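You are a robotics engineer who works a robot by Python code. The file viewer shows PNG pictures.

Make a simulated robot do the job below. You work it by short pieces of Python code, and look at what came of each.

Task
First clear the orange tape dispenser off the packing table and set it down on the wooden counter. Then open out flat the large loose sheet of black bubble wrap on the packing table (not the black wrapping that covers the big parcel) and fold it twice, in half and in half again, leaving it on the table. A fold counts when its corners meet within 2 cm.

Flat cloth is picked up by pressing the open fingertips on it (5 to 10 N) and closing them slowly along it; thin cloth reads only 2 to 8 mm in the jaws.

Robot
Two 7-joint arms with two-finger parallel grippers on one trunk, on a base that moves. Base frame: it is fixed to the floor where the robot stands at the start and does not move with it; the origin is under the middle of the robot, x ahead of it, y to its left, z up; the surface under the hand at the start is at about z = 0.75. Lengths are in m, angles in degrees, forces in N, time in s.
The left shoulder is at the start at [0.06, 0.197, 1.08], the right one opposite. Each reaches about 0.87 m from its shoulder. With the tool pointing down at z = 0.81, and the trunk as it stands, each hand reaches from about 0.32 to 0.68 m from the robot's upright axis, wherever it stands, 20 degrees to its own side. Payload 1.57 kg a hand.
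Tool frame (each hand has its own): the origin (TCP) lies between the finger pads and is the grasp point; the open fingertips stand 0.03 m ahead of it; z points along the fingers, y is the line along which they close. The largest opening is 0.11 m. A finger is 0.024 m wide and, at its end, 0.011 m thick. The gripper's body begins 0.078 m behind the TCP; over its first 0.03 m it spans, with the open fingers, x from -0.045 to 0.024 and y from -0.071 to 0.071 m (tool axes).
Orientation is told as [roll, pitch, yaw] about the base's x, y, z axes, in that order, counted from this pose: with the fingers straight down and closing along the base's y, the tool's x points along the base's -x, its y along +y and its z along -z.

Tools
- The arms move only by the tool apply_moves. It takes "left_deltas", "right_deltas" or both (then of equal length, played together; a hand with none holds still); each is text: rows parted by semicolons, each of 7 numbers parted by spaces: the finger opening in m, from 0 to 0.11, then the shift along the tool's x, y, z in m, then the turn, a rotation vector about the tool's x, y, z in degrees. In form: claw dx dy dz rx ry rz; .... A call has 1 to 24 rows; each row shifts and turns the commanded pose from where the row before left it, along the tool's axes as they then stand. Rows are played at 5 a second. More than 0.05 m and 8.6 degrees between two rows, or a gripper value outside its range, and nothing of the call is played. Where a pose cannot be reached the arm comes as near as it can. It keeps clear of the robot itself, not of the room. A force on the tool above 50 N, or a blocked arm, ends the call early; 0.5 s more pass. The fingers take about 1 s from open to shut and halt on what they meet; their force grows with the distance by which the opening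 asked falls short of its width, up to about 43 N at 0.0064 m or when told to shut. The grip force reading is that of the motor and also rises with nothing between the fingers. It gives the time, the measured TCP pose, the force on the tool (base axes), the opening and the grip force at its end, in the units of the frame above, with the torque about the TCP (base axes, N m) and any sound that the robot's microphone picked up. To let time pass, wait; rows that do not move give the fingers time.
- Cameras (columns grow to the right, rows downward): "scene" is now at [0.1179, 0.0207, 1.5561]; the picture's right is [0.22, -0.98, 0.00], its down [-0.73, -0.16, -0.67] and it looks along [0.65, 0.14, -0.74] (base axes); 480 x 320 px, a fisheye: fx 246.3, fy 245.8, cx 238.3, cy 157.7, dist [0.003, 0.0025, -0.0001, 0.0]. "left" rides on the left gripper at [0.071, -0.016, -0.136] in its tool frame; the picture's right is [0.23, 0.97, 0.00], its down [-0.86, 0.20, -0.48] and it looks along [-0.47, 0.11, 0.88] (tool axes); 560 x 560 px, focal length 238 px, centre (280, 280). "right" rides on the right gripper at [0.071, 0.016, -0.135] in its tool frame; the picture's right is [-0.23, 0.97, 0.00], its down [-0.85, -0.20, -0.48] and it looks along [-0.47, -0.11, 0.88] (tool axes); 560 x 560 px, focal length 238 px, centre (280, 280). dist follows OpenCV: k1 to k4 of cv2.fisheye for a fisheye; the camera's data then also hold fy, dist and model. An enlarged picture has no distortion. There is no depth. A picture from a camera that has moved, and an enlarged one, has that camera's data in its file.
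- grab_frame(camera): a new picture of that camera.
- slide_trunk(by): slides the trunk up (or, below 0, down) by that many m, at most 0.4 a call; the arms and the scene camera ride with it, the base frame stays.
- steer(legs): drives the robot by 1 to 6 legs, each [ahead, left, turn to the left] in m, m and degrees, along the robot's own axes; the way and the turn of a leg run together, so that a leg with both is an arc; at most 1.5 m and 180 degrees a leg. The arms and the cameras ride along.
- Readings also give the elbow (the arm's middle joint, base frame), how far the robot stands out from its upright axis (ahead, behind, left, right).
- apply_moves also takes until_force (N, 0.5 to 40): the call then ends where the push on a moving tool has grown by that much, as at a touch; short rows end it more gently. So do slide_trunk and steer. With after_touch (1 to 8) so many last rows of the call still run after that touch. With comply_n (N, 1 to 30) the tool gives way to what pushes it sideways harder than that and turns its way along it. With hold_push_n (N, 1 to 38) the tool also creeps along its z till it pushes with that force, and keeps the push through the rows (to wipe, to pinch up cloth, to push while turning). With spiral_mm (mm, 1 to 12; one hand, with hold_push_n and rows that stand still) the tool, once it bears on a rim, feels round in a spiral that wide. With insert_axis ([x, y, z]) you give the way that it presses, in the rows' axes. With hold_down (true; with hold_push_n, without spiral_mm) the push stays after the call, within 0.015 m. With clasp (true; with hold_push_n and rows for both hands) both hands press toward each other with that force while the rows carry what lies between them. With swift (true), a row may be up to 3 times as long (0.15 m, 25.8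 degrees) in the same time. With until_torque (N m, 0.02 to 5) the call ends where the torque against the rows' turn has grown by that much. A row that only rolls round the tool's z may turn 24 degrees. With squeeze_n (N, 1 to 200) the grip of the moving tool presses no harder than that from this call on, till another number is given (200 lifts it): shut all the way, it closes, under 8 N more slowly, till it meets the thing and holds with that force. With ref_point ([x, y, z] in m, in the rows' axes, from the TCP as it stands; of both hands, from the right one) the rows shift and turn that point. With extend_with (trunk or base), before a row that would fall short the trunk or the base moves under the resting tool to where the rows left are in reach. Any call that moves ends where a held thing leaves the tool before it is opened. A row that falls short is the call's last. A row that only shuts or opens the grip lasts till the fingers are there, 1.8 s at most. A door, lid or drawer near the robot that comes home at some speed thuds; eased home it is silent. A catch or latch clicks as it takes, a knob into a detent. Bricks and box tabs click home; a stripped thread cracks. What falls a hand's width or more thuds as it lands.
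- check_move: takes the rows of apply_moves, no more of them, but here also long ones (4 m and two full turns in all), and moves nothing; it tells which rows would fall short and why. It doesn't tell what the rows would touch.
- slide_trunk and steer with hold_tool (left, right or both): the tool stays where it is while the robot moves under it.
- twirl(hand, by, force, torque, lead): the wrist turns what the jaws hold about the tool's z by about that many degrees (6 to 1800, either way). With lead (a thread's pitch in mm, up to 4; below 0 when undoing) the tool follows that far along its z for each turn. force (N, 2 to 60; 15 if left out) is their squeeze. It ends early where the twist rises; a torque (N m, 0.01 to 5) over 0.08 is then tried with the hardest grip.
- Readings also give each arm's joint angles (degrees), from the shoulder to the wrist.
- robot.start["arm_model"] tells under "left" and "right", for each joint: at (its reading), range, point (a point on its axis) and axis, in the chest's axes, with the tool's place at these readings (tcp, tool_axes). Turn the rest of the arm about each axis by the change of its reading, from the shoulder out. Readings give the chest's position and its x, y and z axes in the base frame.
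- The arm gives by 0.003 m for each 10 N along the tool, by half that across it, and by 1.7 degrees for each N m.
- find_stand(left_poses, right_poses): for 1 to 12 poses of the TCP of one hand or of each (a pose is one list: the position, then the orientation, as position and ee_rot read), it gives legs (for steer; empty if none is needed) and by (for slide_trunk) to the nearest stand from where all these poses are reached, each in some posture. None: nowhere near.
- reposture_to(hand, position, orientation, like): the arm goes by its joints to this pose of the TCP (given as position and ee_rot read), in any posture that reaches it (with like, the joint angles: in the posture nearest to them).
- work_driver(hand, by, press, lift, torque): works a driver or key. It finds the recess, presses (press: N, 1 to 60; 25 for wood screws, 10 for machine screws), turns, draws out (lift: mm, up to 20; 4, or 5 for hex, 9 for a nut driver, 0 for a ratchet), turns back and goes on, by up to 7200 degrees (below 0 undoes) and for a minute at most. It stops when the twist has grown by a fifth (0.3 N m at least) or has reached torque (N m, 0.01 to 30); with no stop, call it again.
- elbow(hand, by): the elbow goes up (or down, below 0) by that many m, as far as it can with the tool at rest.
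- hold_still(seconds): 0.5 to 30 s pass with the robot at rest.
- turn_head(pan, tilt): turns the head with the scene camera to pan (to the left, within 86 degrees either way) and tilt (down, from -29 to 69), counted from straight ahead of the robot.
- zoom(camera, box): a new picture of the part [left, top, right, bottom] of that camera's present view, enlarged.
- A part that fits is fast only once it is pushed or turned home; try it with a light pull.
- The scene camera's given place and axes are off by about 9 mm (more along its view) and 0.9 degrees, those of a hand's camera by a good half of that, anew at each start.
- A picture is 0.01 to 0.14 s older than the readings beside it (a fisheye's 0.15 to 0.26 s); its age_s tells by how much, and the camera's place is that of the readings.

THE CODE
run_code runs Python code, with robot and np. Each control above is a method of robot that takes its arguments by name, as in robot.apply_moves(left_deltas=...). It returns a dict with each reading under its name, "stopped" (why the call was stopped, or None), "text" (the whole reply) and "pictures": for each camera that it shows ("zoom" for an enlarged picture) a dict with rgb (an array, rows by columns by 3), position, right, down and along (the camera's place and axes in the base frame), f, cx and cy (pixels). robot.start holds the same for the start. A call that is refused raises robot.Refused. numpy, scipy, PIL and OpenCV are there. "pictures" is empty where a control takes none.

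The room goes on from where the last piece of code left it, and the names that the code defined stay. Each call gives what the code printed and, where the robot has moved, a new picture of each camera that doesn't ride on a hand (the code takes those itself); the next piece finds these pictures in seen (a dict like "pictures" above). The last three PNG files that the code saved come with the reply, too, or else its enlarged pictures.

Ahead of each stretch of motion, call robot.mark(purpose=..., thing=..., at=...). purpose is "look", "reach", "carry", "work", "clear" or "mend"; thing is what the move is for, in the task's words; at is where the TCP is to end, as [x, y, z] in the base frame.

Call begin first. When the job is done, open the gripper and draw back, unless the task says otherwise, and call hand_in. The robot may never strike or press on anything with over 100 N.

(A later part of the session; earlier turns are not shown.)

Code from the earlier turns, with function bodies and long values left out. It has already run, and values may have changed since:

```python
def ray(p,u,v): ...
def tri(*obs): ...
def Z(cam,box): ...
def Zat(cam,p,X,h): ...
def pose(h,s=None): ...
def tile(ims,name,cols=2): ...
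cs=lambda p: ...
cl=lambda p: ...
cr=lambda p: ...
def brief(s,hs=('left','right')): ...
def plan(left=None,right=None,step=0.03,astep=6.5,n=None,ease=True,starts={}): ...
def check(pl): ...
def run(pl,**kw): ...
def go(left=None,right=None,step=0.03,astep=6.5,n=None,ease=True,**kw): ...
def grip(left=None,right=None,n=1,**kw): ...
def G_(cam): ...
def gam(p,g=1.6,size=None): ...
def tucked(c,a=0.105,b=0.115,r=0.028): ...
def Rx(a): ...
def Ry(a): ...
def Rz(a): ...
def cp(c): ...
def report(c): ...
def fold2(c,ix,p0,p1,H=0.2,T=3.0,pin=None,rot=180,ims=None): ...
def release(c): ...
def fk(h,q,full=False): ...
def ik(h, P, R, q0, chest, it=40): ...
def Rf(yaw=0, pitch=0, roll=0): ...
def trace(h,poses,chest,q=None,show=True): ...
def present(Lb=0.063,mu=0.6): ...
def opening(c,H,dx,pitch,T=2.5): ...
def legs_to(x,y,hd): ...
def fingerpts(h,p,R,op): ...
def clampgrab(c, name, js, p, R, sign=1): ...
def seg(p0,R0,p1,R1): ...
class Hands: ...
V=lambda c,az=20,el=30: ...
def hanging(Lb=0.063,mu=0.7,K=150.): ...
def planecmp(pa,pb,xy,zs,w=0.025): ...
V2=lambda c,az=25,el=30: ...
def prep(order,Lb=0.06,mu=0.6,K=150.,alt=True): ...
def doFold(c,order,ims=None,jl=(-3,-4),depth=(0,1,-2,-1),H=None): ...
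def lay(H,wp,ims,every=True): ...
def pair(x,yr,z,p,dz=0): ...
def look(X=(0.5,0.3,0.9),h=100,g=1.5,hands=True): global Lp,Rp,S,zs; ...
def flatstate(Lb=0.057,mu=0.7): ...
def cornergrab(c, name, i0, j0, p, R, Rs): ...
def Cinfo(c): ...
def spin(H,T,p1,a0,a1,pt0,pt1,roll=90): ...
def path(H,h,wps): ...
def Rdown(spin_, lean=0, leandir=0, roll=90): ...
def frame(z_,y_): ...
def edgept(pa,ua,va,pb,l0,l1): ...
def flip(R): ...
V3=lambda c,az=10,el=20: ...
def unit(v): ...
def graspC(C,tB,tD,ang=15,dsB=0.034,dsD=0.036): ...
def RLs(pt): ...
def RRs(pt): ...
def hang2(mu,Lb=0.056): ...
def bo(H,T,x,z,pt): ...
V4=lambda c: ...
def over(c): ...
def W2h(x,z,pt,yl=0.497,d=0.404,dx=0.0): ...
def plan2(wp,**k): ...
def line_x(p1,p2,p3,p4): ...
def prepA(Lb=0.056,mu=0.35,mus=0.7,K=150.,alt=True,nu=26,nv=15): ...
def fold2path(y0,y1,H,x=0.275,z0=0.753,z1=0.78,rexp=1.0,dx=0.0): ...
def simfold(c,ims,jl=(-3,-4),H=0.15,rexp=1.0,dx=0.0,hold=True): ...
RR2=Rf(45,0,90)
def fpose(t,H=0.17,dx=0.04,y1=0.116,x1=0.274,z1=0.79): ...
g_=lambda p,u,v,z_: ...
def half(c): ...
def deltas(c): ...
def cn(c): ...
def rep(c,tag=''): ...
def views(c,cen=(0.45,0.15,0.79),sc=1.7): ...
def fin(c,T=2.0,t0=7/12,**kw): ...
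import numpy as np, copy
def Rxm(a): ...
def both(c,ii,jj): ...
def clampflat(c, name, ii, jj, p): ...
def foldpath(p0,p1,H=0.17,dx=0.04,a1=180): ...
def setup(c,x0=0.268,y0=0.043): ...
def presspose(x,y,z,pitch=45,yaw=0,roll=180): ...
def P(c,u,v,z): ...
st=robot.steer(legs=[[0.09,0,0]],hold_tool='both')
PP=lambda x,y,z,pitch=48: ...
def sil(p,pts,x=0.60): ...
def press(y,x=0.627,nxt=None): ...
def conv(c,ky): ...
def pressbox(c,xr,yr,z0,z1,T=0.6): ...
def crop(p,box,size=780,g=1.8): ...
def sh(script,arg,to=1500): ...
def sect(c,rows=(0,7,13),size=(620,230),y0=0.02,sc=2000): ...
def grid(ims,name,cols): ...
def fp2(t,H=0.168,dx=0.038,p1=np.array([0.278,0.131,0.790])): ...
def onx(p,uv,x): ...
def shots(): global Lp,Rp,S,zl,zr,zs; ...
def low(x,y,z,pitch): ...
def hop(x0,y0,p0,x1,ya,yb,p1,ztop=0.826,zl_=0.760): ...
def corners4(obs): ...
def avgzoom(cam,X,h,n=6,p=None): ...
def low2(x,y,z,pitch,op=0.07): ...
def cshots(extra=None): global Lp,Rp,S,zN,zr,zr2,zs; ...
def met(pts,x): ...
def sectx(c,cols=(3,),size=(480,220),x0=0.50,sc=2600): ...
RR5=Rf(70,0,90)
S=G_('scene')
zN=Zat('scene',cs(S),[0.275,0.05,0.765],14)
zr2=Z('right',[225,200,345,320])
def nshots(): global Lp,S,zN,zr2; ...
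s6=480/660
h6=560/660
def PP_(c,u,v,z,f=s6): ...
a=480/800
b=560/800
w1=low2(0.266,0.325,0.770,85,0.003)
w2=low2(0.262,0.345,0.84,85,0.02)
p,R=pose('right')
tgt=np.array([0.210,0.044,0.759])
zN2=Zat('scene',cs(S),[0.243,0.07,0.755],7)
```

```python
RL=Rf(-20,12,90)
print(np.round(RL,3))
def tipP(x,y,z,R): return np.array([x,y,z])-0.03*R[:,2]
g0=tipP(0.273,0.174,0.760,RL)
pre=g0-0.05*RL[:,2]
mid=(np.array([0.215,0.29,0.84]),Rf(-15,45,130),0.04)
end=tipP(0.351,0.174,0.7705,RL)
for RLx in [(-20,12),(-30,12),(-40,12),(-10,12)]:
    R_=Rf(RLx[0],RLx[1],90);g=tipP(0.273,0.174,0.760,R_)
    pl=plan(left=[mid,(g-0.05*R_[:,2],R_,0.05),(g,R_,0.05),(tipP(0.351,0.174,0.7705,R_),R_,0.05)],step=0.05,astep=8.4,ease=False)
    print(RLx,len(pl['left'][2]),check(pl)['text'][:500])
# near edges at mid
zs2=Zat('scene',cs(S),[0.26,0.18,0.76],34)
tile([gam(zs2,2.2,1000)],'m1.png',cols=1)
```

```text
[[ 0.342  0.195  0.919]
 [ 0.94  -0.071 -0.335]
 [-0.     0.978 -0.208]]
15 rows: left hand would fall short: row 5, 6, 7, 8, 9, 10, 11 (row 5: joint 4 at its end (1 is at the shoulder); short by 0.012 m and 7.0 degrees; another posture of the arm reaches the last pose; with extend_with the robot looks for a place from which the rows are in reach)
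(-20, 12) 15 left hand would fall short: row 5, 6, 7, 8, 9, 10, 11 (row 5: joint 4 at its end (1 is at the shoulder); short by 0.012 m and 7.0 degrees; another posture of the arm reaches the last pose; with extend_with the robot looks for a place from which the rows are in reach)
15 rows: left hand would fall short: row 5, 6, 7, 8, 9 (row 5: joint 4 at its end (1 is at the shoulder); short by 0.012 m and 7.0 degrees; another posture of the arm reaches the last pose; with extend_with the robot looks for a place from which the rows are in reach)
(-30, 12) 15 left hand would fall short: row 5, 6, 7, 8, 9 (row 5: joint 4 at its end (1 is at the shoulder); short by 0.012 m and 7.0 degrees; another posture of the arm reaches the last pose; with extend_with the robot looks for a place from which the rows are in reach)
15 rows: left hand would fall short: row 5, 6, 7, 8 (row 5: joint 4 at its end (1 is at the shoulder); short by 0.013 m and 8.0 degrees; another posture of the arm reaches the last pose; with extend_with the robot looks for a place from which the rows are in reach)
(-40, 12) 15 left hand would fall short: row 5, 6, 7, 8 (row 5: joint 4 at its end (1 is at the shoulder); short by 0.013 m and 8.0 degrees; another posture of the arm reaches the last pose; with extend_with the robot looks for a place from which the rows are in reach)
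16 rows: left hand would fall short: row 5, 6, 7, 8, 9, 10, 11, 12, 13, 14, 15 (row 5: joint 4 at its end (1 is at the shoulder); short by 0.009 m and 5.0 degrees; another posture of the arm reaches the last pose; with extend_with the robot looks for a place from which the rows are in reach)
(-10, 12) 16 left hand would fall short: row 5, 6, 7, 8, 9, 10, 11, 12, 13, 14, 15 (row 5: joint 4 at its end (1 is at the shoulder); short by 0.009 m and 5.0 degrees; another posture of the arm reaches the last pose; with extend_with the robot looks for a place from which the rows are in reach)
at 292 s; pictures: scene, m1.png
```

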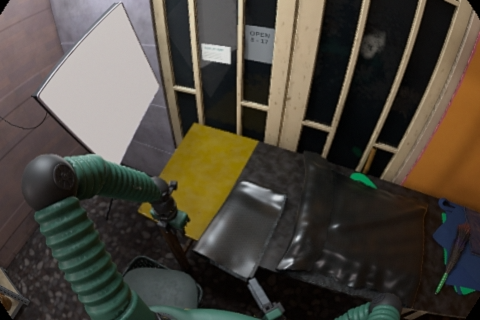

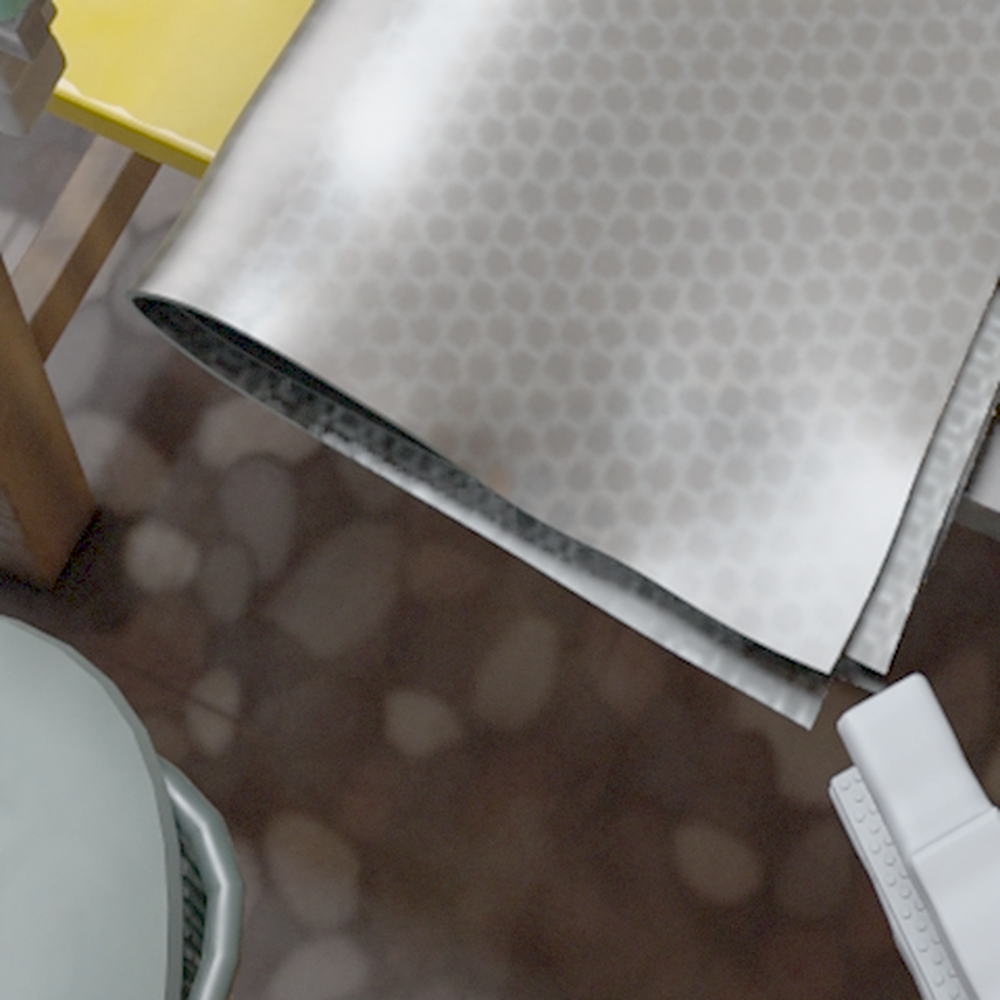

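```python
def P1(yaw,midp,midR,back=0.045):
    R_=Rf(yaw,12,90);g=tipP(0.273,0.167,0.760,R_)
    return R_,g,[(np.array(midp),midR,0.04),(g-back*R_[:,2],R_,0.05),(g,R_,0.05)]
for yaw,mp,mR in [(-45,[0.215,0.30,0.81],Rf(-45,45,120)),(-45,[0.225,0.33,0.80],Rf(-45,35,115)),(-50,[0.215,0.31,0.80],Rf(-50,40,115))]:
    R_,g,w=P1(yaw,mp,mR)
    Rh=Rf(-20,8,90)
    pl=plan(left=w+[(tipP(0.351,0.167,0.7705,R_),R_,0.05),(tipP(0.300,0.21,0.775,R_),R_,0.05),(tipP(0.315,0.26,0.785,Rh),Rh,0.05),(tipP(0.36,0.26,0.785,Rh),Rh,0.05)],step=0.05,astep=8.0,ease=False)
    check(pl)
```

```text
19 rows: left hand would fall short: row 18 (row 18: joint 1, 5 at its end (1 is at the shoulder); short by 0.006 m and 7.0 degrees; another posture of the arm reaches the last pose; with extend_with the robot looks for a place from which the rows are in reach)
20 rows: left hand would fall short: row 19 (row 19: joint 1, 5 at its end (1 is at the shoulder); short by 0.005 m and 7.0 degrees; another posture of the arm reaches the last pose; with extend_with the robot looks for a place from which the rows are in reach)
20 rows: left hand would fall short: row 19 (row 19: joint 1, 5 at its end (1 is at the shoulder); short by 0.003 m and 7.0 degrees; another posture of the arm reaches the last pose; with extend_with the robot looks for a place from which the rows are in reach)
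at 292 s; pictures: scene
```

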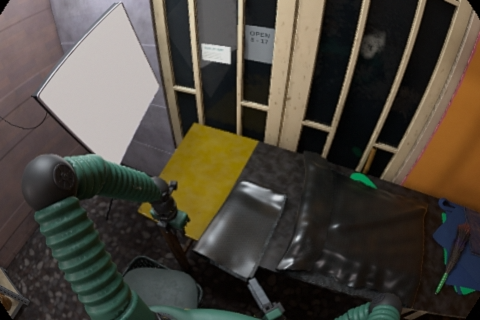

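```python
for db in (0.06,0.09,0.12):
  for yaw,yh in ((-20,-4),):
    sh_=np.array([db,0,0]);R_=Rf(yaw,12,90);Rh=Rf(yh,6,90)
    g=tipP(0.273,0.174,0.760,R_)
    w=[(np.array([0.215,0.29,0.83])+sh_,Rf(-20,45,125),0.04),(g-0.045*R_[:,2]+sh_,R_,0.05),(g+sh_,R_,0.05),(tipP(0.351,0.174,0.7705,R_)+sh_,R_,0.05),(tipP(0.305,0.19,0.775,R_)+sh_,R_,0.05),(tipP(0.315,0.26,0.785,Rh)+sh_,Rh,0.05),(tipP(0.38,0.255,0.785,Rh)+sh_,Rh,0.05),(tipP(0.38,0.285,0.785,Rh)+sh_,Rh,0.05)]
    pl=plan(left=w,step=0.05,astep=8.0,ease=False);print(db,yaw,yh);check(pl)
print(st['text'])
```

```text
0.06 -20 -4
21 rows: every row is in reach
0.09 -20 -4
21 rows: every row is in reach
0.12 -20 -4
21 rows: every row is in reach
time: 292.1
left_position: [0.2725, 0.3442, 0.8704]
left_ee_rot: [0.1, 4.9, 179.8]
left_contact_force: [-0.1, 0.3, -0.9]
left_moment: [0.0, 0.03, 0.01]
left_opening: 0.02
left_finger_force: 0.0
left_joint angles: [62.3, 35.1, 40.7, 125.3, 136.5, -29.1, 10.4]
left_elbow: [0.0523, 0.3561, 1.3593]
right_position: [0.2116, 0.0432, 0.7603]
right_ee_rot: [89.6, -0.2, -42.8]
right_contact_force: [-0.5, 0.2, -1.2]
right_moment: [0.0, -0.02, 0.0]
right_opening: 0.0435
right_finger_force: 0.0
right_joint angles: [27.5, 112.6, 20.2, 118.9, -70.4, -84.8, 34.9]
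right_elbow: [0.1918, -0.3228, 0.9654]
right hand out of reach, approached as far as the arm can: row 8 (row 8: the arm would meet the robot's body; short by 0.004 m and 2.0 degrees)
right joints allow a turn about the tool's z of: [140.0, -220.0]
trunk travel left (down, up): [-0.612, 0.378]
robot x, y, heading: [-0.1219, -0.0105, 0.3]
stands out: [0.475, 0.329, 0.434, 0.385]
chest position: [-0.118, -0.0098, 1.1159]
chest axes: [[1.0, 0.0033, -0.0016], [-0.0033, 1.0, -0.0009], [0.0016, 0.0009, 1.0]]
head pan, tilt: [21.9, 44.9]
at 292 s; pictures: scene
```

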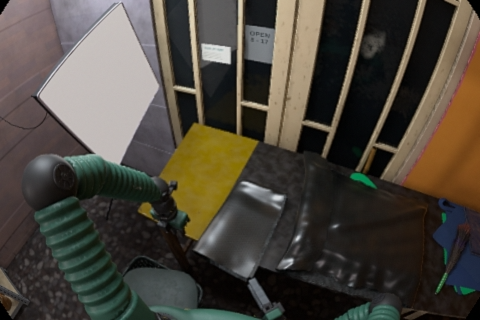

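```python
RL=Rf(-20,12,90);g0=tipP(0.273,0.174,0.760,RL)
robot.mark(purpose='reach',thing='black bubble wrap sheet',at=[float(v) for v in g0])
st=robot.steer(legs=[[-0.07,0,0]]);brief(st)
w=[(np.array([0.198,0.275,0.825]),Rf(-18,45,128),0.04),(g0-0.047*RL[:,2],RL,0.052)]
pl=plan(left=w,step=0.035,astep=6.8)
c_=check(pl)
if 'every row is in reach' in c_['text']: run(pl)
S=G_('scene');zs=Zat('scene',cs(S),[0.25,0.18,0.76],36);zl=Z('left',[150,150,430,430]);zr=Z('right',[170,90,390,310])
tile([gam(zs,2.0,660),gam(zl,2.0,660),gam(zr,2.0,660)],'m1.png',cols=3)
```

```text
t 293.2 stopped None
left [0.204, 0.3451, 0.8677] [0.2, 4.8, 179.7] F [0.8, 0.4, 0.1] open 0.02 grip 0.0 J [62.2, 35.2, 40.7, 125.2, 136.4, -29.1, 10.5]
right [0.1447, 0.0417, 0.7589] [89.5, 0.1, -42.9] F [0.2, 0.4, -0.3] open 0.0453 grip 0.2 J [27.5, 112.8, 20.2, 118.7, -70.5, -84.9, 34.9]
robot x, y, heading: [-0.1907, -0.0118, 0.3]
19 rows: every row is in reach
t 297.7 stopped None
left [0.2013, 0.1988, 0.7782] [78.1, 0.0, -109.7] F [-0.7, 0.3, -0.3] open 0.0516 grip 0.0 J [95.0, 100.2, 22.9, 131.2, 99.3, 46.0, 36.8]
left joints allow a turn about the tool's z of: [220.0, -140.0] | robot x, y, heading: [-0.1904, -0.0118, 0.3]
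at 298 s; pictures: scene, m1.png
```

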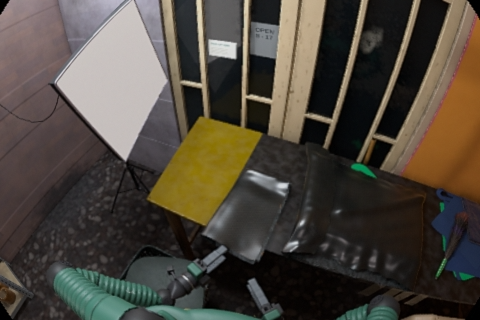

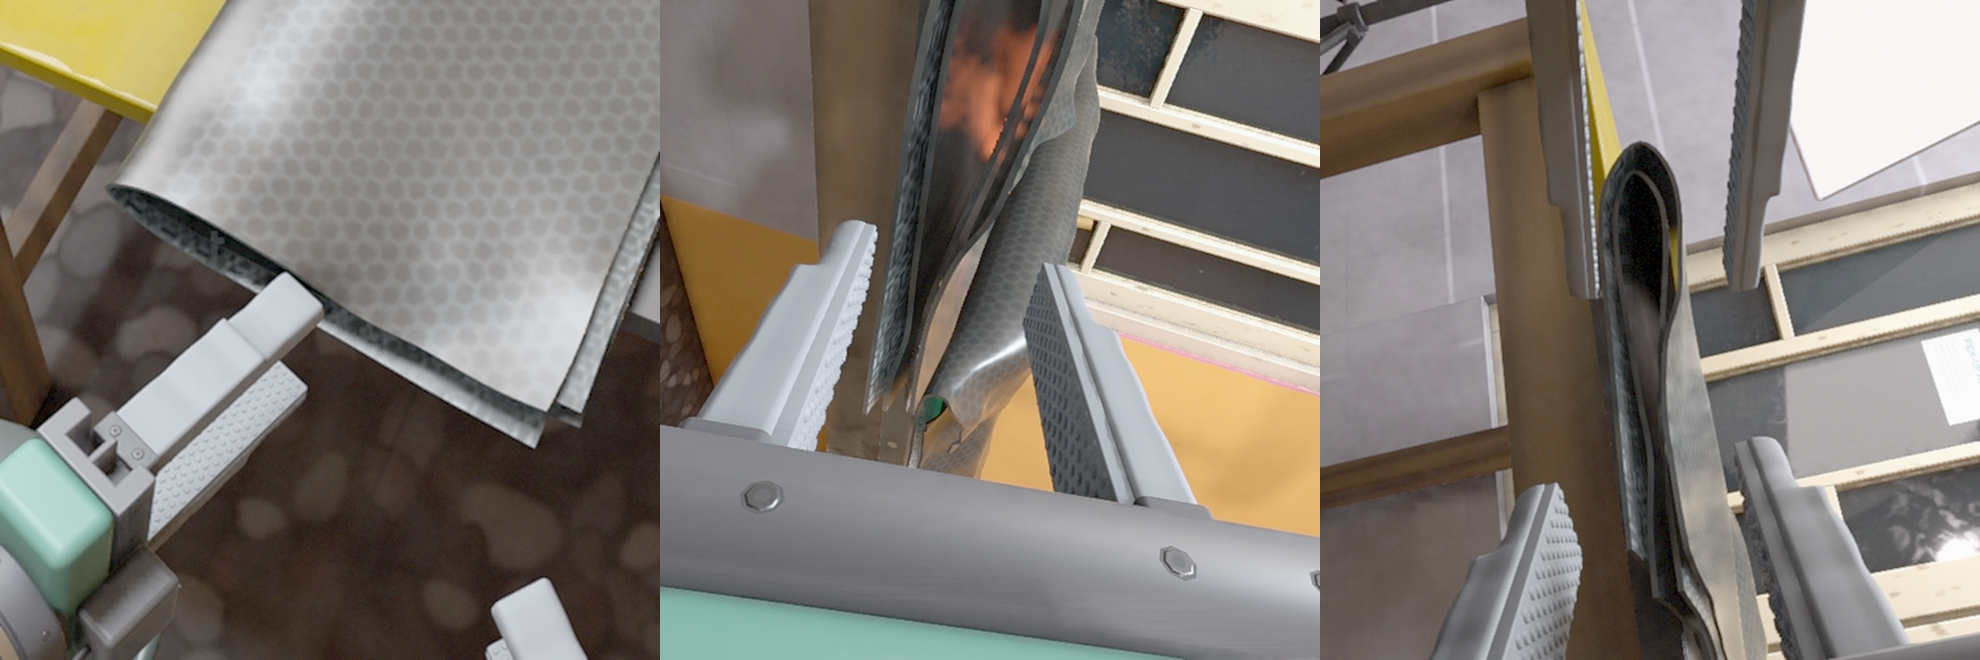

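```python
go(left=[(g0,RL,0.04)],n=4,quiet=True)
grip(left=0.0,squeeze_n=15)
S=G_('scene');zs=Zat('scene',cs(S),[0.25,0.18,0.76],36);zl=Z('left',[150,150,430,430]);zr=Z('right',[170,90,390,310])
tile([gam(zs,2.0,660),gam(zl,2.0,660),gam(zr,2.0,660)],'m1.png',cols=3)
```

```text
t 301.8 stopped None
left [0.2446, 0.1851, 0.7674] [78.0, 0.1, -110.4] F [0.3, -0.5, 0.1] open 0.0116 grip 14.6 J [89.8, 105.2, 29.6, 126.2, 106.6, 43.1, 33.6]
left joints allow a turn about the tool's z of: [250.0, -210.0] | robot x, y, heading: [-0.1903, -0.0118, 0.3]
at 302 s; pictures: scene, m1.png
```

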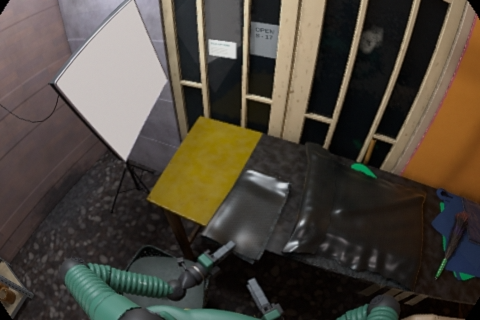

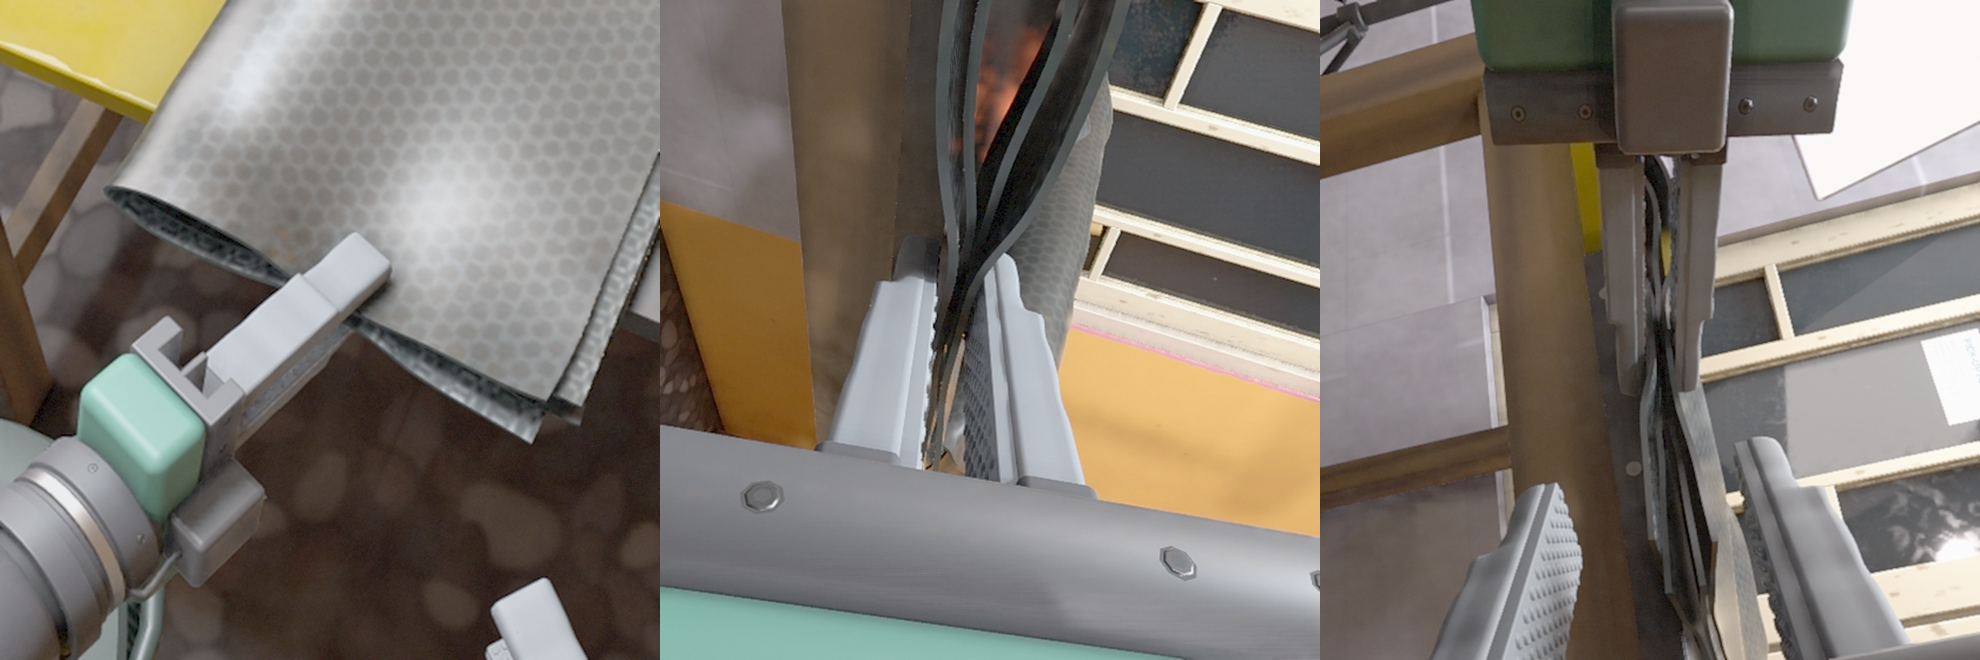

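```python
e1=tipP(0.296,0.174,0.7715,RL);e2=tipP(0.355,0.174,0.772,RL)
pr,Rr=pose('right')
r1=np.array([0.175,0.036,0.762]);r2=np.array([0.255,0.028,0.765])
pl=plan(left=[(e1,RL,0.0),(e2,RL,0.0)],right=[(r1,RR2,0.045),(r2,RR2,0.045)],step=0.012)
c_=check(pl)
robot.mark(purpose='carry',thing='black bubble wrap sheet',at=[float(v) for v in e2])
if 'every row is in reach' in c_['text']: run(pl)
S=G_('scene');zs=Zat('scene',cs(S),[0.50,0.17,0.76],66);zl=Z('left',[150,150,430,430]);zr=Z('right',[200,120,400,320])
tile([gam(zs,1.8,660),gam(zl,2.0,660),gam(zr,2.0,660)],'m1.png',cols=3)
```

```text
12 rows: every row is in reach
t 304.7 stopped None
left [0.33, 0.1829, 0.7773] [77.8, 0.0, -109.9] F [-0.2, 0.3, -0.2] open 0.0115 grip 14.8 J [79.6, 106.4, 41.9, 118.5, 119.1, 39.2, 32.3]
right [0.2569, 0.0278, 0.7654] [89.8, -0.3, -44.9] F [-1.3, -0.8, -0.3] open 0.0453 grip 0.0 J [27.9, 103.9, 27.2, 110.1, -65.7, -75.5, 48.5]
left joints allow a turn about the tool's z of: [270.0, -210.0] | right joints allow a turn about the tool's z of: [130.0, -250.0] | robot x, y, heading: [-0.1903, -0.0118, 0.3]
at 305 s; pictures: scene, m1.png
```

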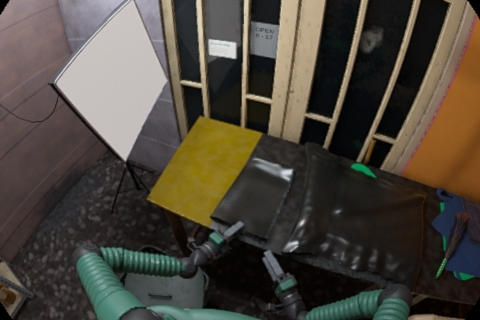

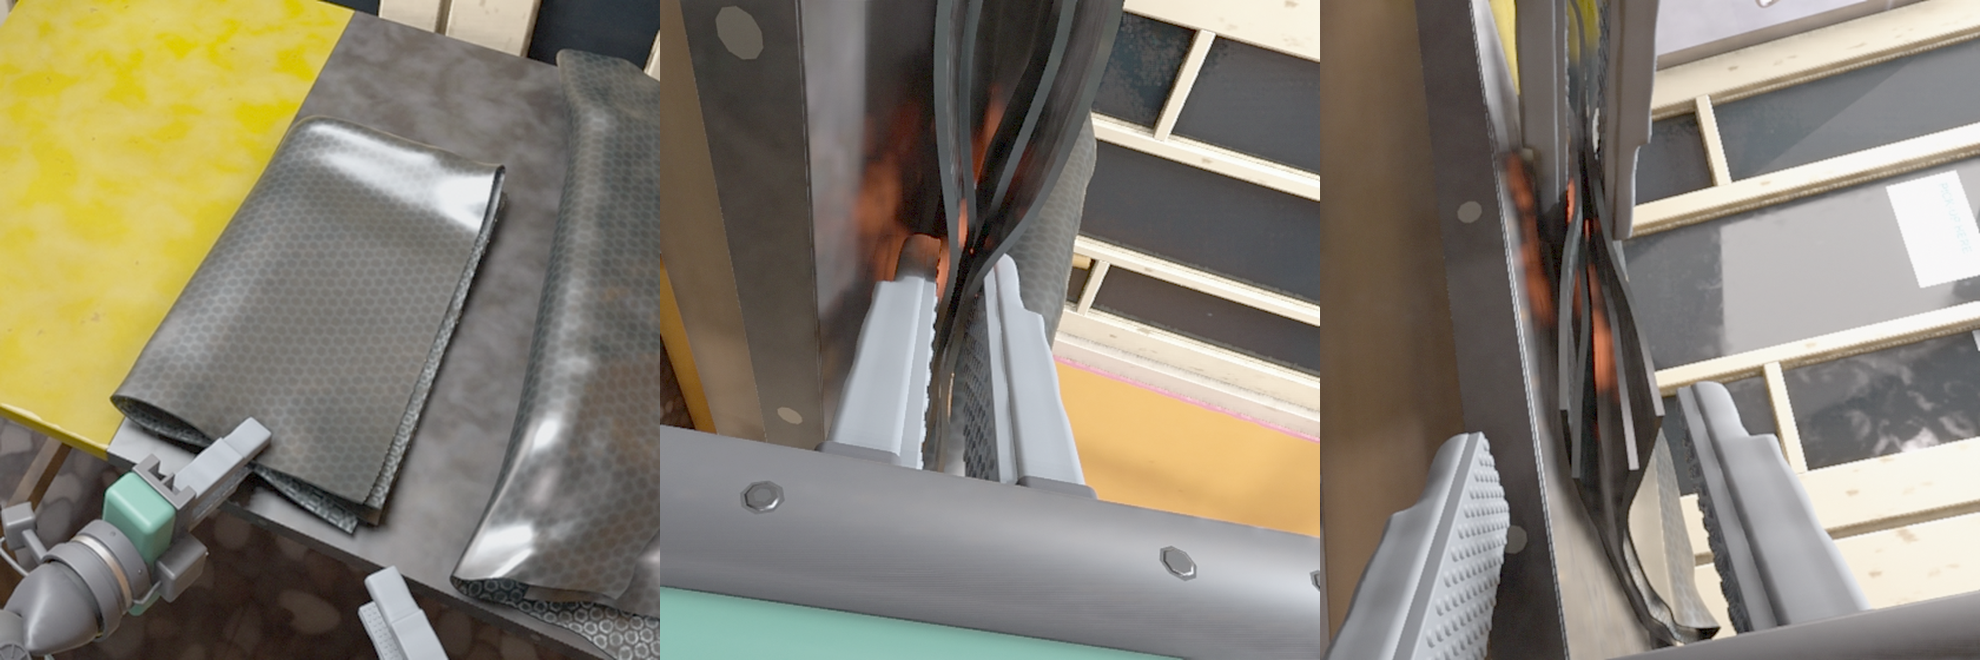

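```python
pl_,Rl=pose('left')
o1=e2+np.array([0,0,0.009]);o2=o1+np.array([-0.046,0.002,0.001])
robot.mark(purpose='clear',thing='black bubble wrap sheet',at=[float(v) for v in o2])
go(left=[(o1,RL,0.030)],n=3,ease=False,quiet=True)
go(left=[(o2,RL,0.034)],step=0.012)
def cshots2():
    global S,zN,zr2,zs,zl
    S=G_('scene');zN=Zat('scene',cs(S),[0.327,0.07,0.76],10);zs=Zat('scene',cs(S),[0.35,0.18,0.76],36)
    Rp=G_('right');zr2=Zat('right',cr(Rp),[0.327,0.072,0.762],36)
    Lp=G_('left');zl=Z('left',[130,60,430,360])
    tile([gam(zN,2.4,800),gam(zr2,2.3,800),gam(zs,2.0,800),gam(zl,2.0,800)],'m1.png',cols=2)
cshots2()
```

```text
t 307.1 stopped None
left [0.28, 0.1866, 0.787] [78.6, -0.1, -109.9] F [-0.3, -0.6, -0.3] open 0.0337 grip 0.0 J [86.6, 104.7, 35.5, 125.5, 113.1, 41.7, 32.0]
left joints allow a turn about the tool's z of: [270.0, -210.0] | robot x, y, heading: [-0.1903, -0.0118, 0.3]
at 307 s; pictures: scene, m1.png
```

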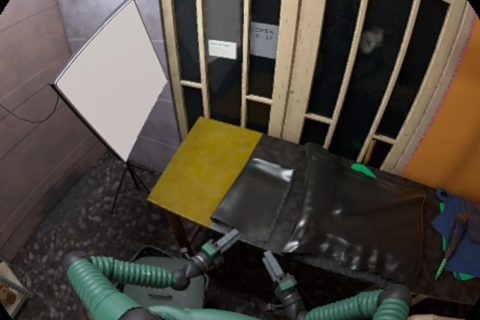

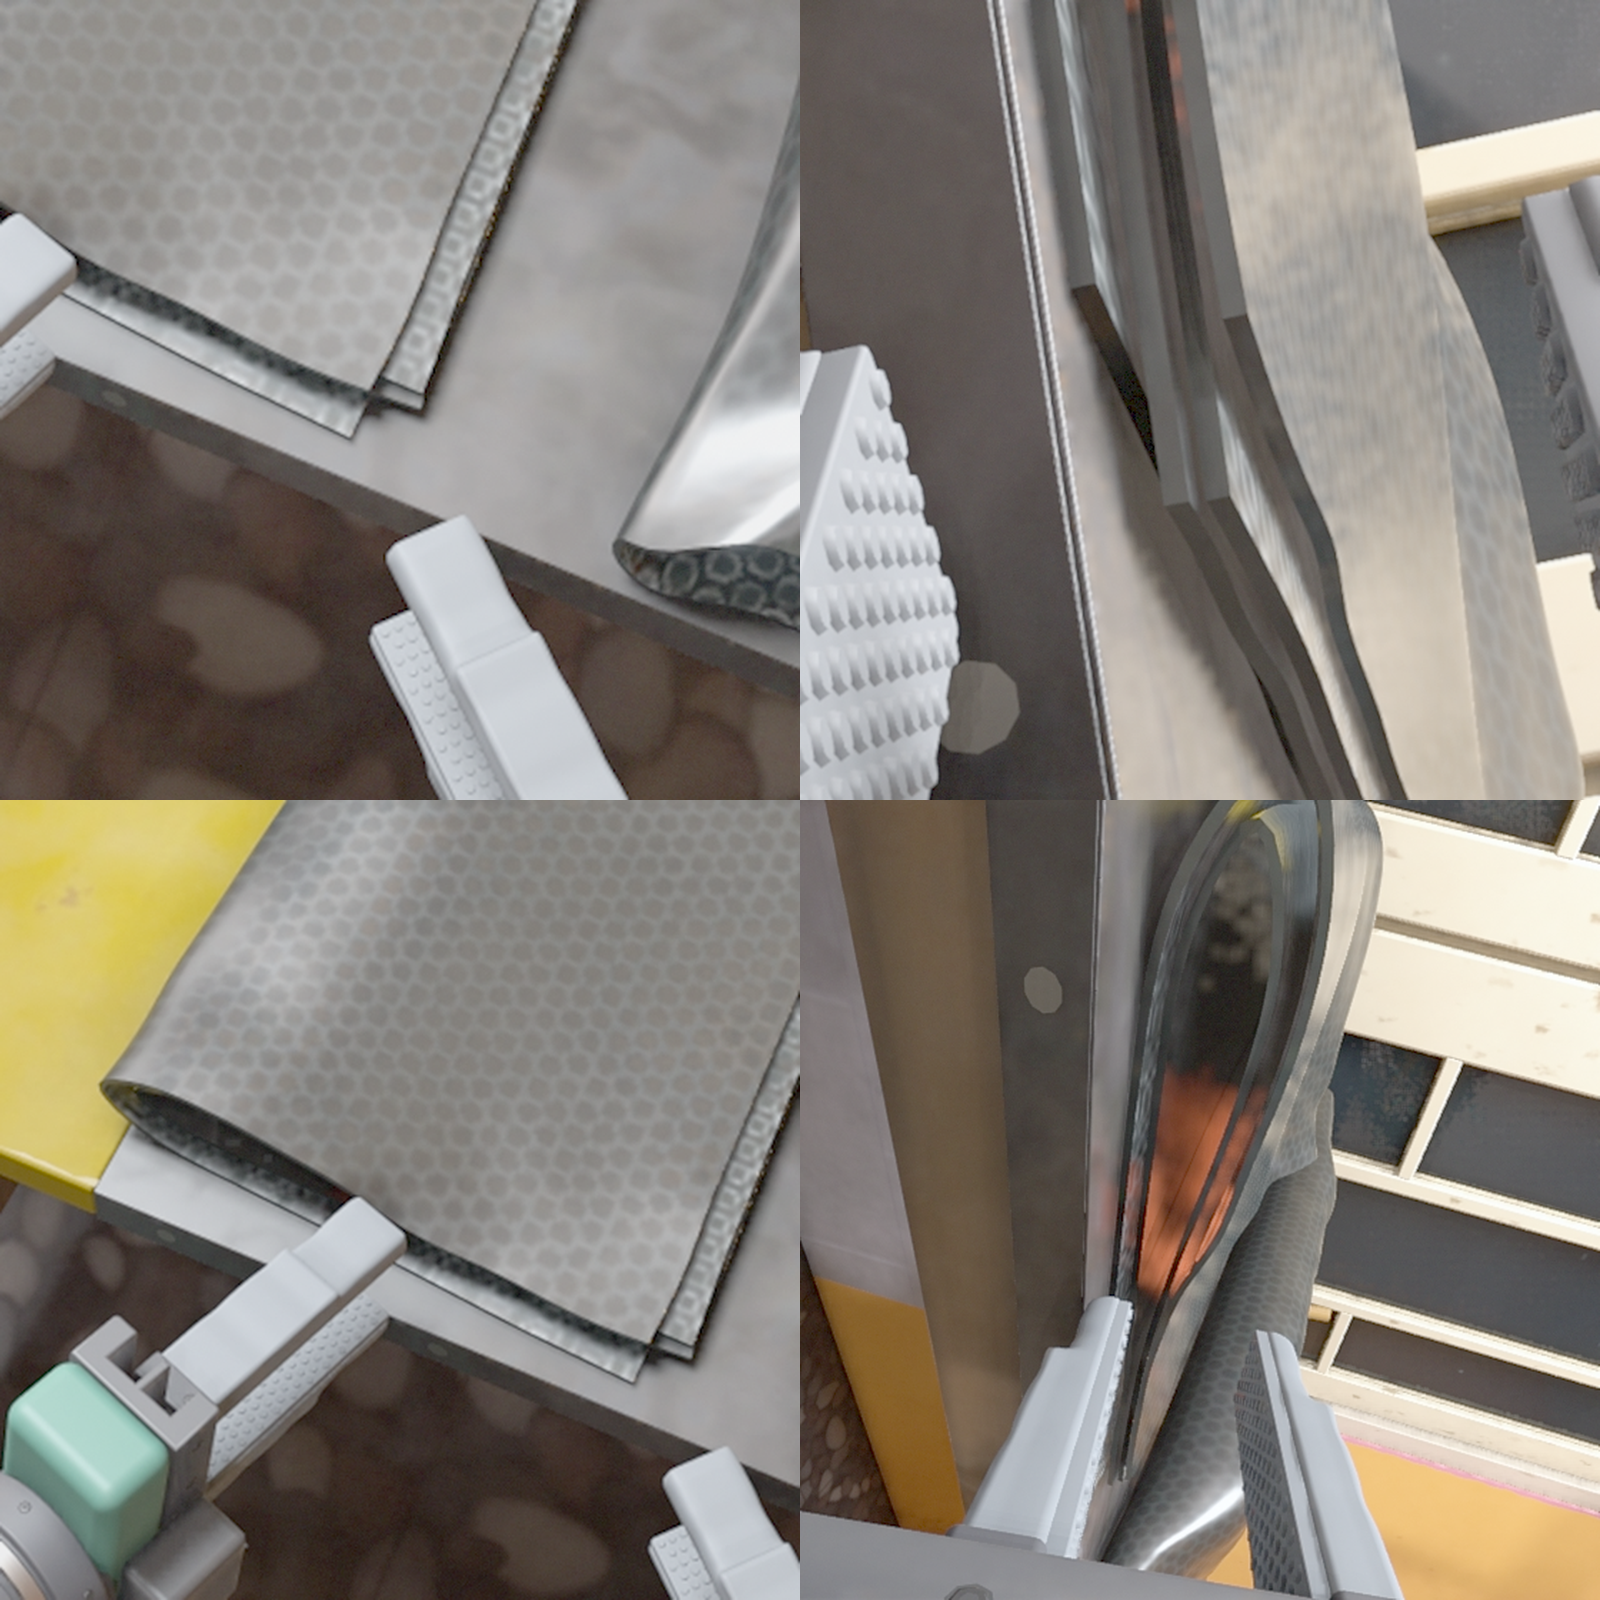

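```python
C4=corners4([(cs(zN),{'A':(352,438),'B':(423,409),'C':(423,396),'D':(371,392)},a),(cr(zr2),{'A':(282,289),'B':(378,504),'C':(419,499),'D':(435,318)},b)])
zlo=Z('left',[170,20,370,220]);zso=Zat('scene',cs(S),[0.335,0.26,0.77],12);zro=Zat('right',cr(G_('right')),[0.335,0.27,0.77],32)
tile([gam(zlo,2.2,660),gam(zso,2.4,660),gam(zro,2.2,660)],'m1.png',cols=3)
```

```text
A [0.3129 0.0792 0.7541] [0.0002, 0.0002]
B [0.3272 0.0627 0.7578] [0.0001, 0.0001]
C [0.3294 0.0634 0.7613] [0.0002, 0.0002]
D [0.3225 0.0777 0.7662] [0.0001, 0.0001]
AB [ 14.3 -16.5   3.7] plan 21.8  3D 22.1
AC [ 16.5 -15.8   7.2] plan 22.8  3D 24.0
AD [ 9.6 -1.5 12.1] plan 9.7  3D 15.5
BC [2.2 0.7 3.5] plan 2.3  3D 4.2
BD [-4.7 15.   8.4] plan 15.7  3D 17.8
CD [-6.9 14.3  4.9] plan 15.9  3D 16.6
at 307 s; pictures: m1.png
```

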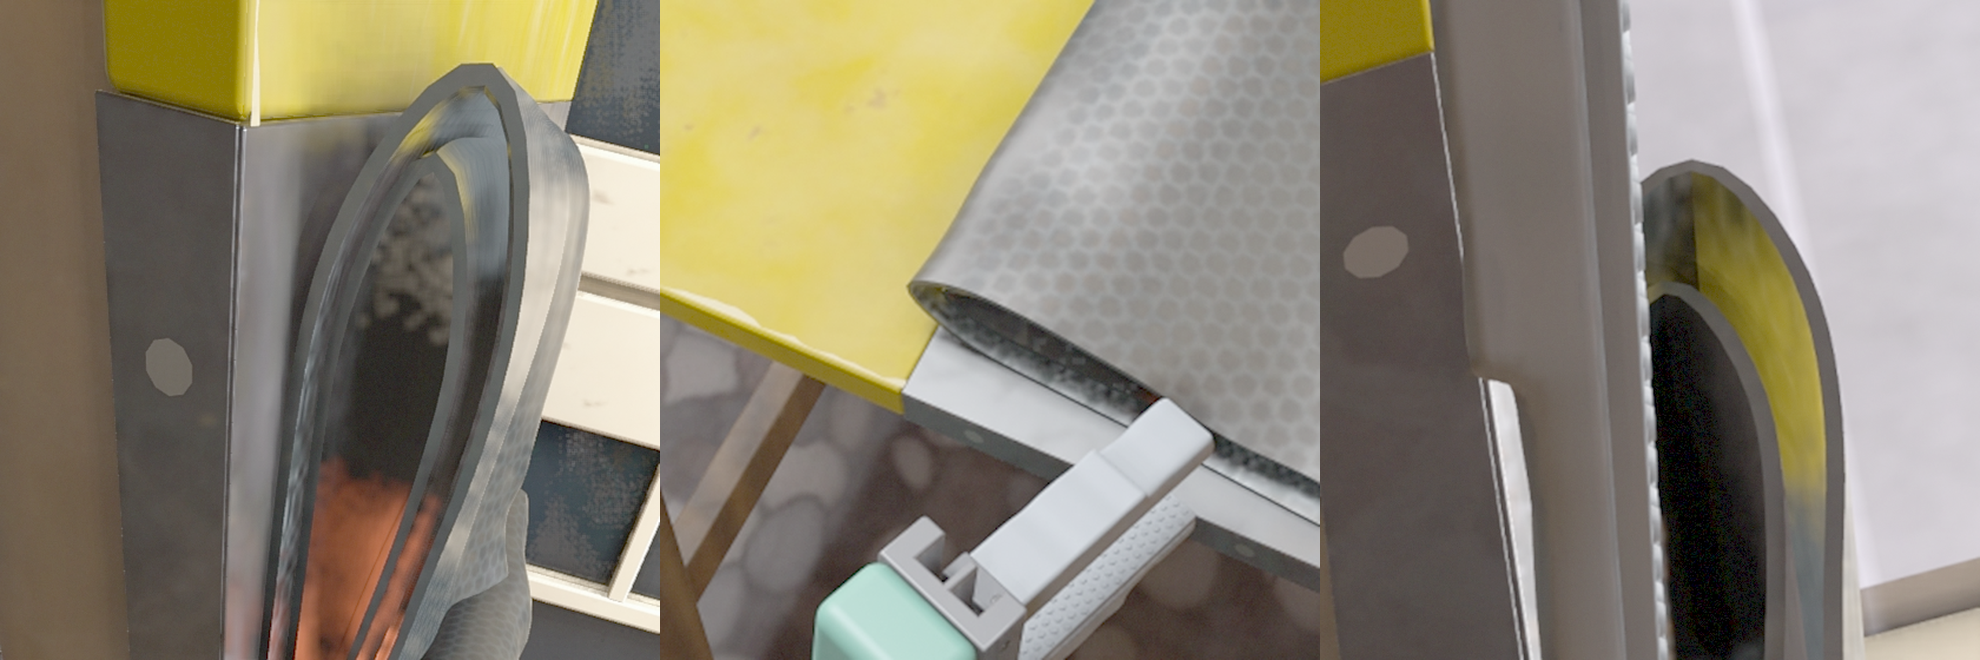

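```python
print('outer',tri((cl(zlo),485*h6,75*h6),(cr(zro),372*h6,167*h6)), tri((cl(zlo),485*h6,75*h6),(cs(zso),251*s6,288*s6)))
print('inner',tri((cl(zlo),432*h6,162*h6),(cr(zro),350*h6,288*h6)))
def onx(p,u,v,x0,y0=0.28,k=0.085):
    o,d=ray(p,u,v);t=(x0+k*(o[1]-y0)-o[0])/(d[0]-k*d[1]);return np.round(o+t*d,4)
for nm,pts,x0 in (('inner',[(432,162),(385,220),(352,295),(325,390),(305,490),(280,650),(458,220),(460,290),(445,390),(415,500),(365,650)],0.343),('outer',[(485,75),(420,112),(350,195),(305,310),(280,450),(255,640),(515,130),(518,240),(495,380),(445,520),(385,650)],0.335)):
    print(nm)
    for u,v in pts: print((u,v),onx(cl(zlo),u*h6,v*h6,x0))
S=G_('scene');zs=Zat('scene',cs(S),[0.50,0.17,0.76],66);tile([gam(zs,1.8,900)],'m1.png',cols=1)
```

```text
outer (array([0.3353, 0.2964, 0.7767]), [0.0012, 0.0012]) (array([0.3363, 0.2971, 0.7755]), [0.0006, 0.0006])
inner (array([0.3414, 0.2855, 0.7705]), [0.0016, 0.0016])
inner
(432, 162) [0.3435 0.2854 0.7685]
(385, 220) [0.3427 0.277  0.7624]
(352, 295) [0.3418 0.2658 0.7586]
(325, 390) [0.3405 0.2503 0.7559]
(305, 490) [0.3389 0.2316 0.7543]
(280, 650) [0.3357 0.1946 0.7529]
(458, 220) [0.3429 0.2792 0.7745]
(460, 290) [0.3422 0.2703 0.7772]
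(445, 390) [0.3409 0.2553 0.7783]
(415, 500) [0.3392 0.2354 0.7771]
(365, 650) [0.3363 0.2006 0.773 ]
outer
(485, 75) [0.3364 0.2965 0.7753]
(420, 112) [0.336  0.2912 0.7669]
(350, 195) [0.335  0.2801 0.758 ]
(305, 310) [0.3336 0.2639 0.7527]
(280, 450) [0.3317 0.241  0.7506]
(255, 640) [0.3282 0.2004 0.749 ]
(515, 130) [0.336  0.2917 0.7812]
(518, 240) [0.335  0.2797 0.7854]
(495, 380) [0.3334 0.2609 0.7873]
(445, 520) [0.3313 0.2365 0.7846]
(385, 650) [0.3288 0.2068 0.7785]
at 307 s; pictures: m1.png
```

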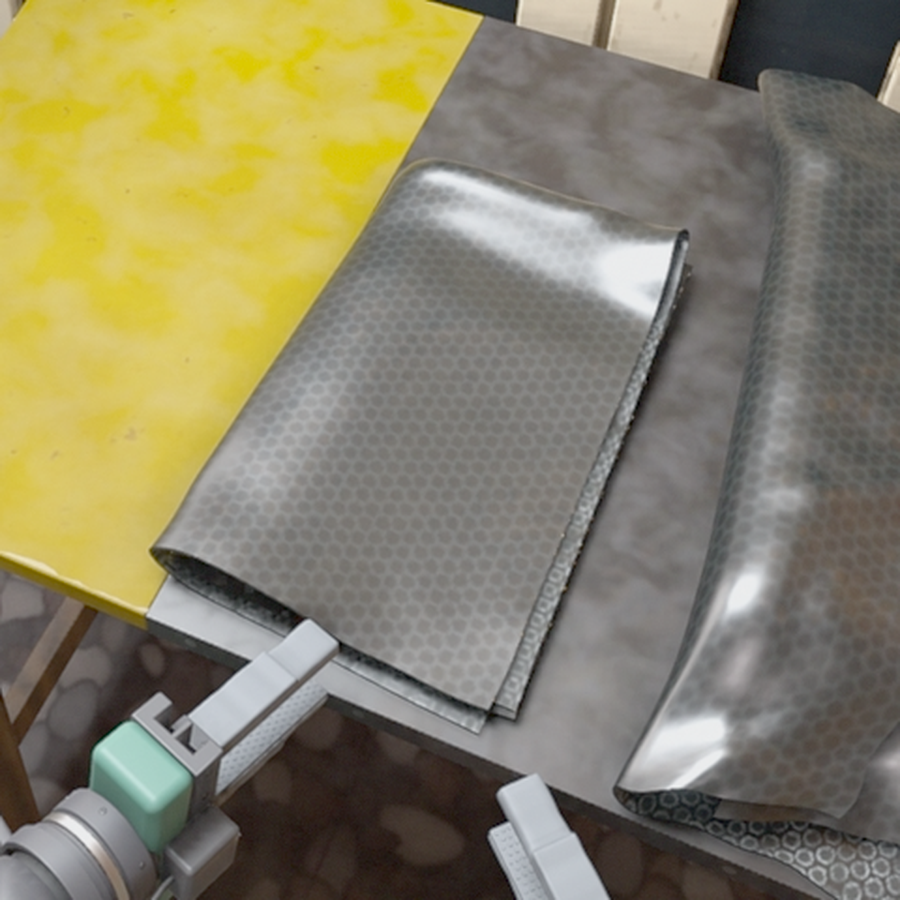

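```python
RH=Rf(-4.5,3,90)
h0=tipP(0.321,0.245,0.7945,RH);h1=tipP(0.350,0.243,0.7950,RH);h2=tipP(0.386,0.243,0.7965,RH)
robot.mark(purpose='mend',thing='black bubble wrap sheet',at=[float(v) for v in h2])
pl=plan(left=[(h0,RH,0.04)],step=0.02,astep=5)
c_=check(pl)
if 'every row is in reach' in c_['text']: run(pl)
S=G_('scene');zso=Zat('scene',cs(S),[0.335,0.25,0.77],14);zlo=Z('left',[170,170,370,370]);zro=Zat('right',cr(G_('right')),[0.335,0.25,0.77],32)
tile([gam(zlo,2.2,660),gam(zso,2.4,660),gam(zro,2.2,660)],'m1.png',cols=3)
```

```text
5 rows: every row is in reach
t 309.1 stopped None
left [0.2911, 0.2475, 0.7948] [86.7, -0.2, -94.6] F [0.0, -1.1, 0.5] open 0.0401 grip 0.0 J [93.2, 111.8, 35.2, 121.8, 108.6, 52.2, 31.9]
left joints allow a turn about the tool's z of: [250.0, -150.0] | robot x, y, heading: [-0.1903, -0.0118, 0.3]
at 309 s; pictures: scene, m1.png
```

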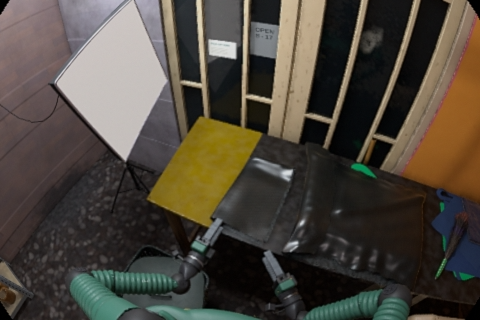

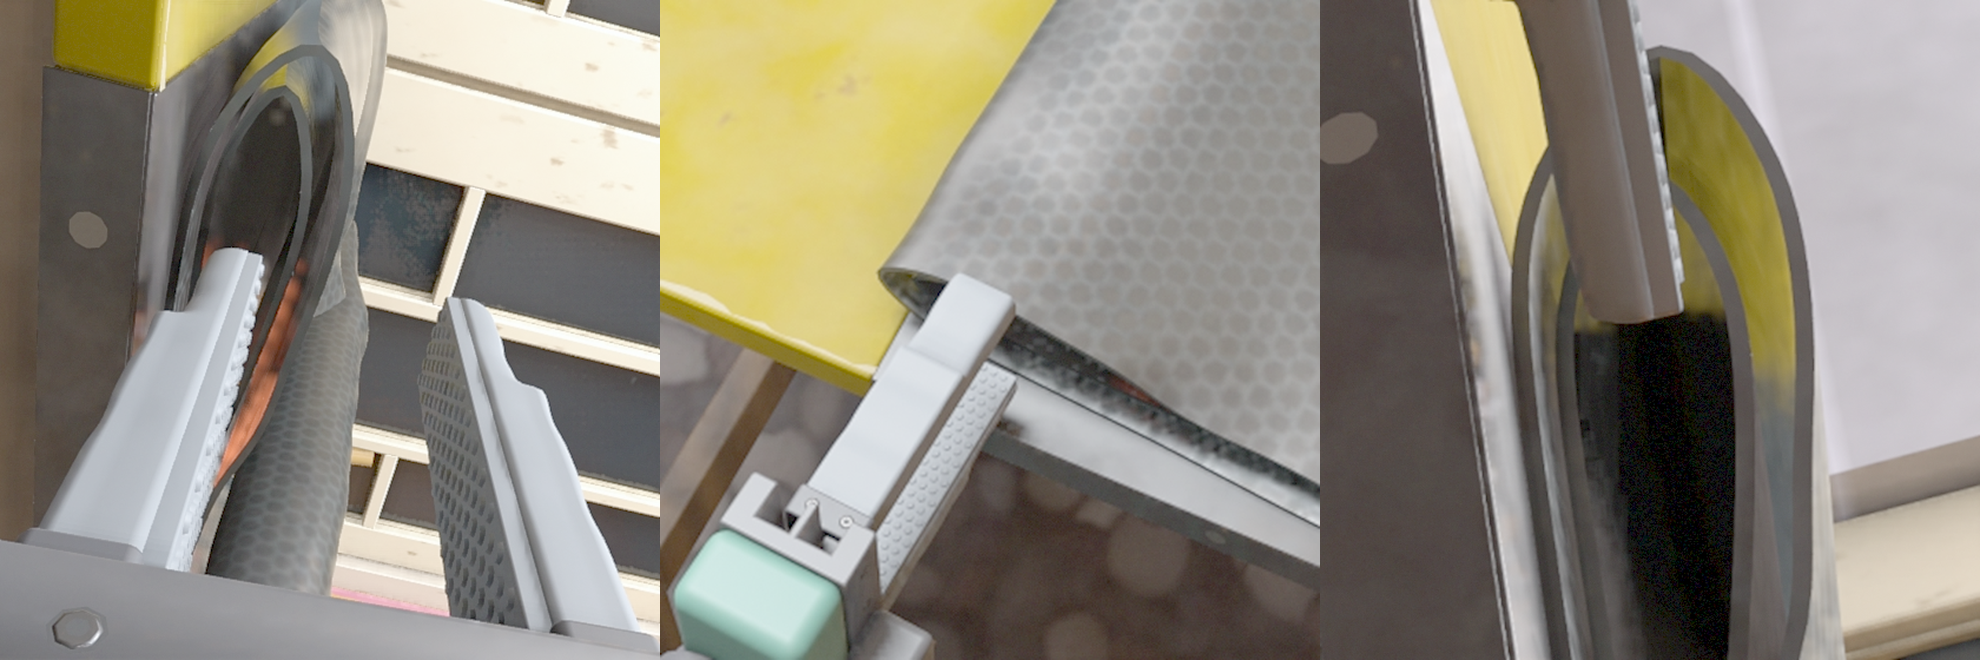

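```python
h1=tipP(0.350,0.243,0.7962,RH);h2=tipP(0.386,0.244,0.7975,RH);h3=tipP(0.386,0.277,0.7985,RH)
go(left=[(h1,RH,0.04),(h2,RH,0.04),(h3,RH,0.04)],step=0.009,until_force=3)
def cshots3():
    global S,zN,zr2,zs,zl
    S=G_('scene');zN=Zat('scene',cs(S),[0.327,0.07,0.76],10);zs=Zat('scene',cs(S),[0.35,0.18,0.76],36)
    Rp=G_('right');zr2=Zat('right',cr(Rp),[0.327,0.072,0.762],36)
    zl=Z('left',[170,190,370,390])
    tile([gam(zN,2.4,800),gam(zr2,2.3,800),gam(zs,2.0,800),gam(zl,2.0,800)],'m1.png',cols=2)
cshots3()
```

```text
t 313.7 stopped None
left [0.357, 0.2783, 0.8008] [86.8, 0.4, -94.7] F [-0.8, 0.0, -0.7] open 0.0401 grip 0.0 J [87.2, 111.4, 45.2, 112.8, 112.9, 45.8, 36.2]
left joints allow a turn about the tool's z of: [270.0, -120.0] | robot x, y, heading: [-0.1903, -0.0118, 0.3]
at 314 s; pictures: scene, m1.png
```

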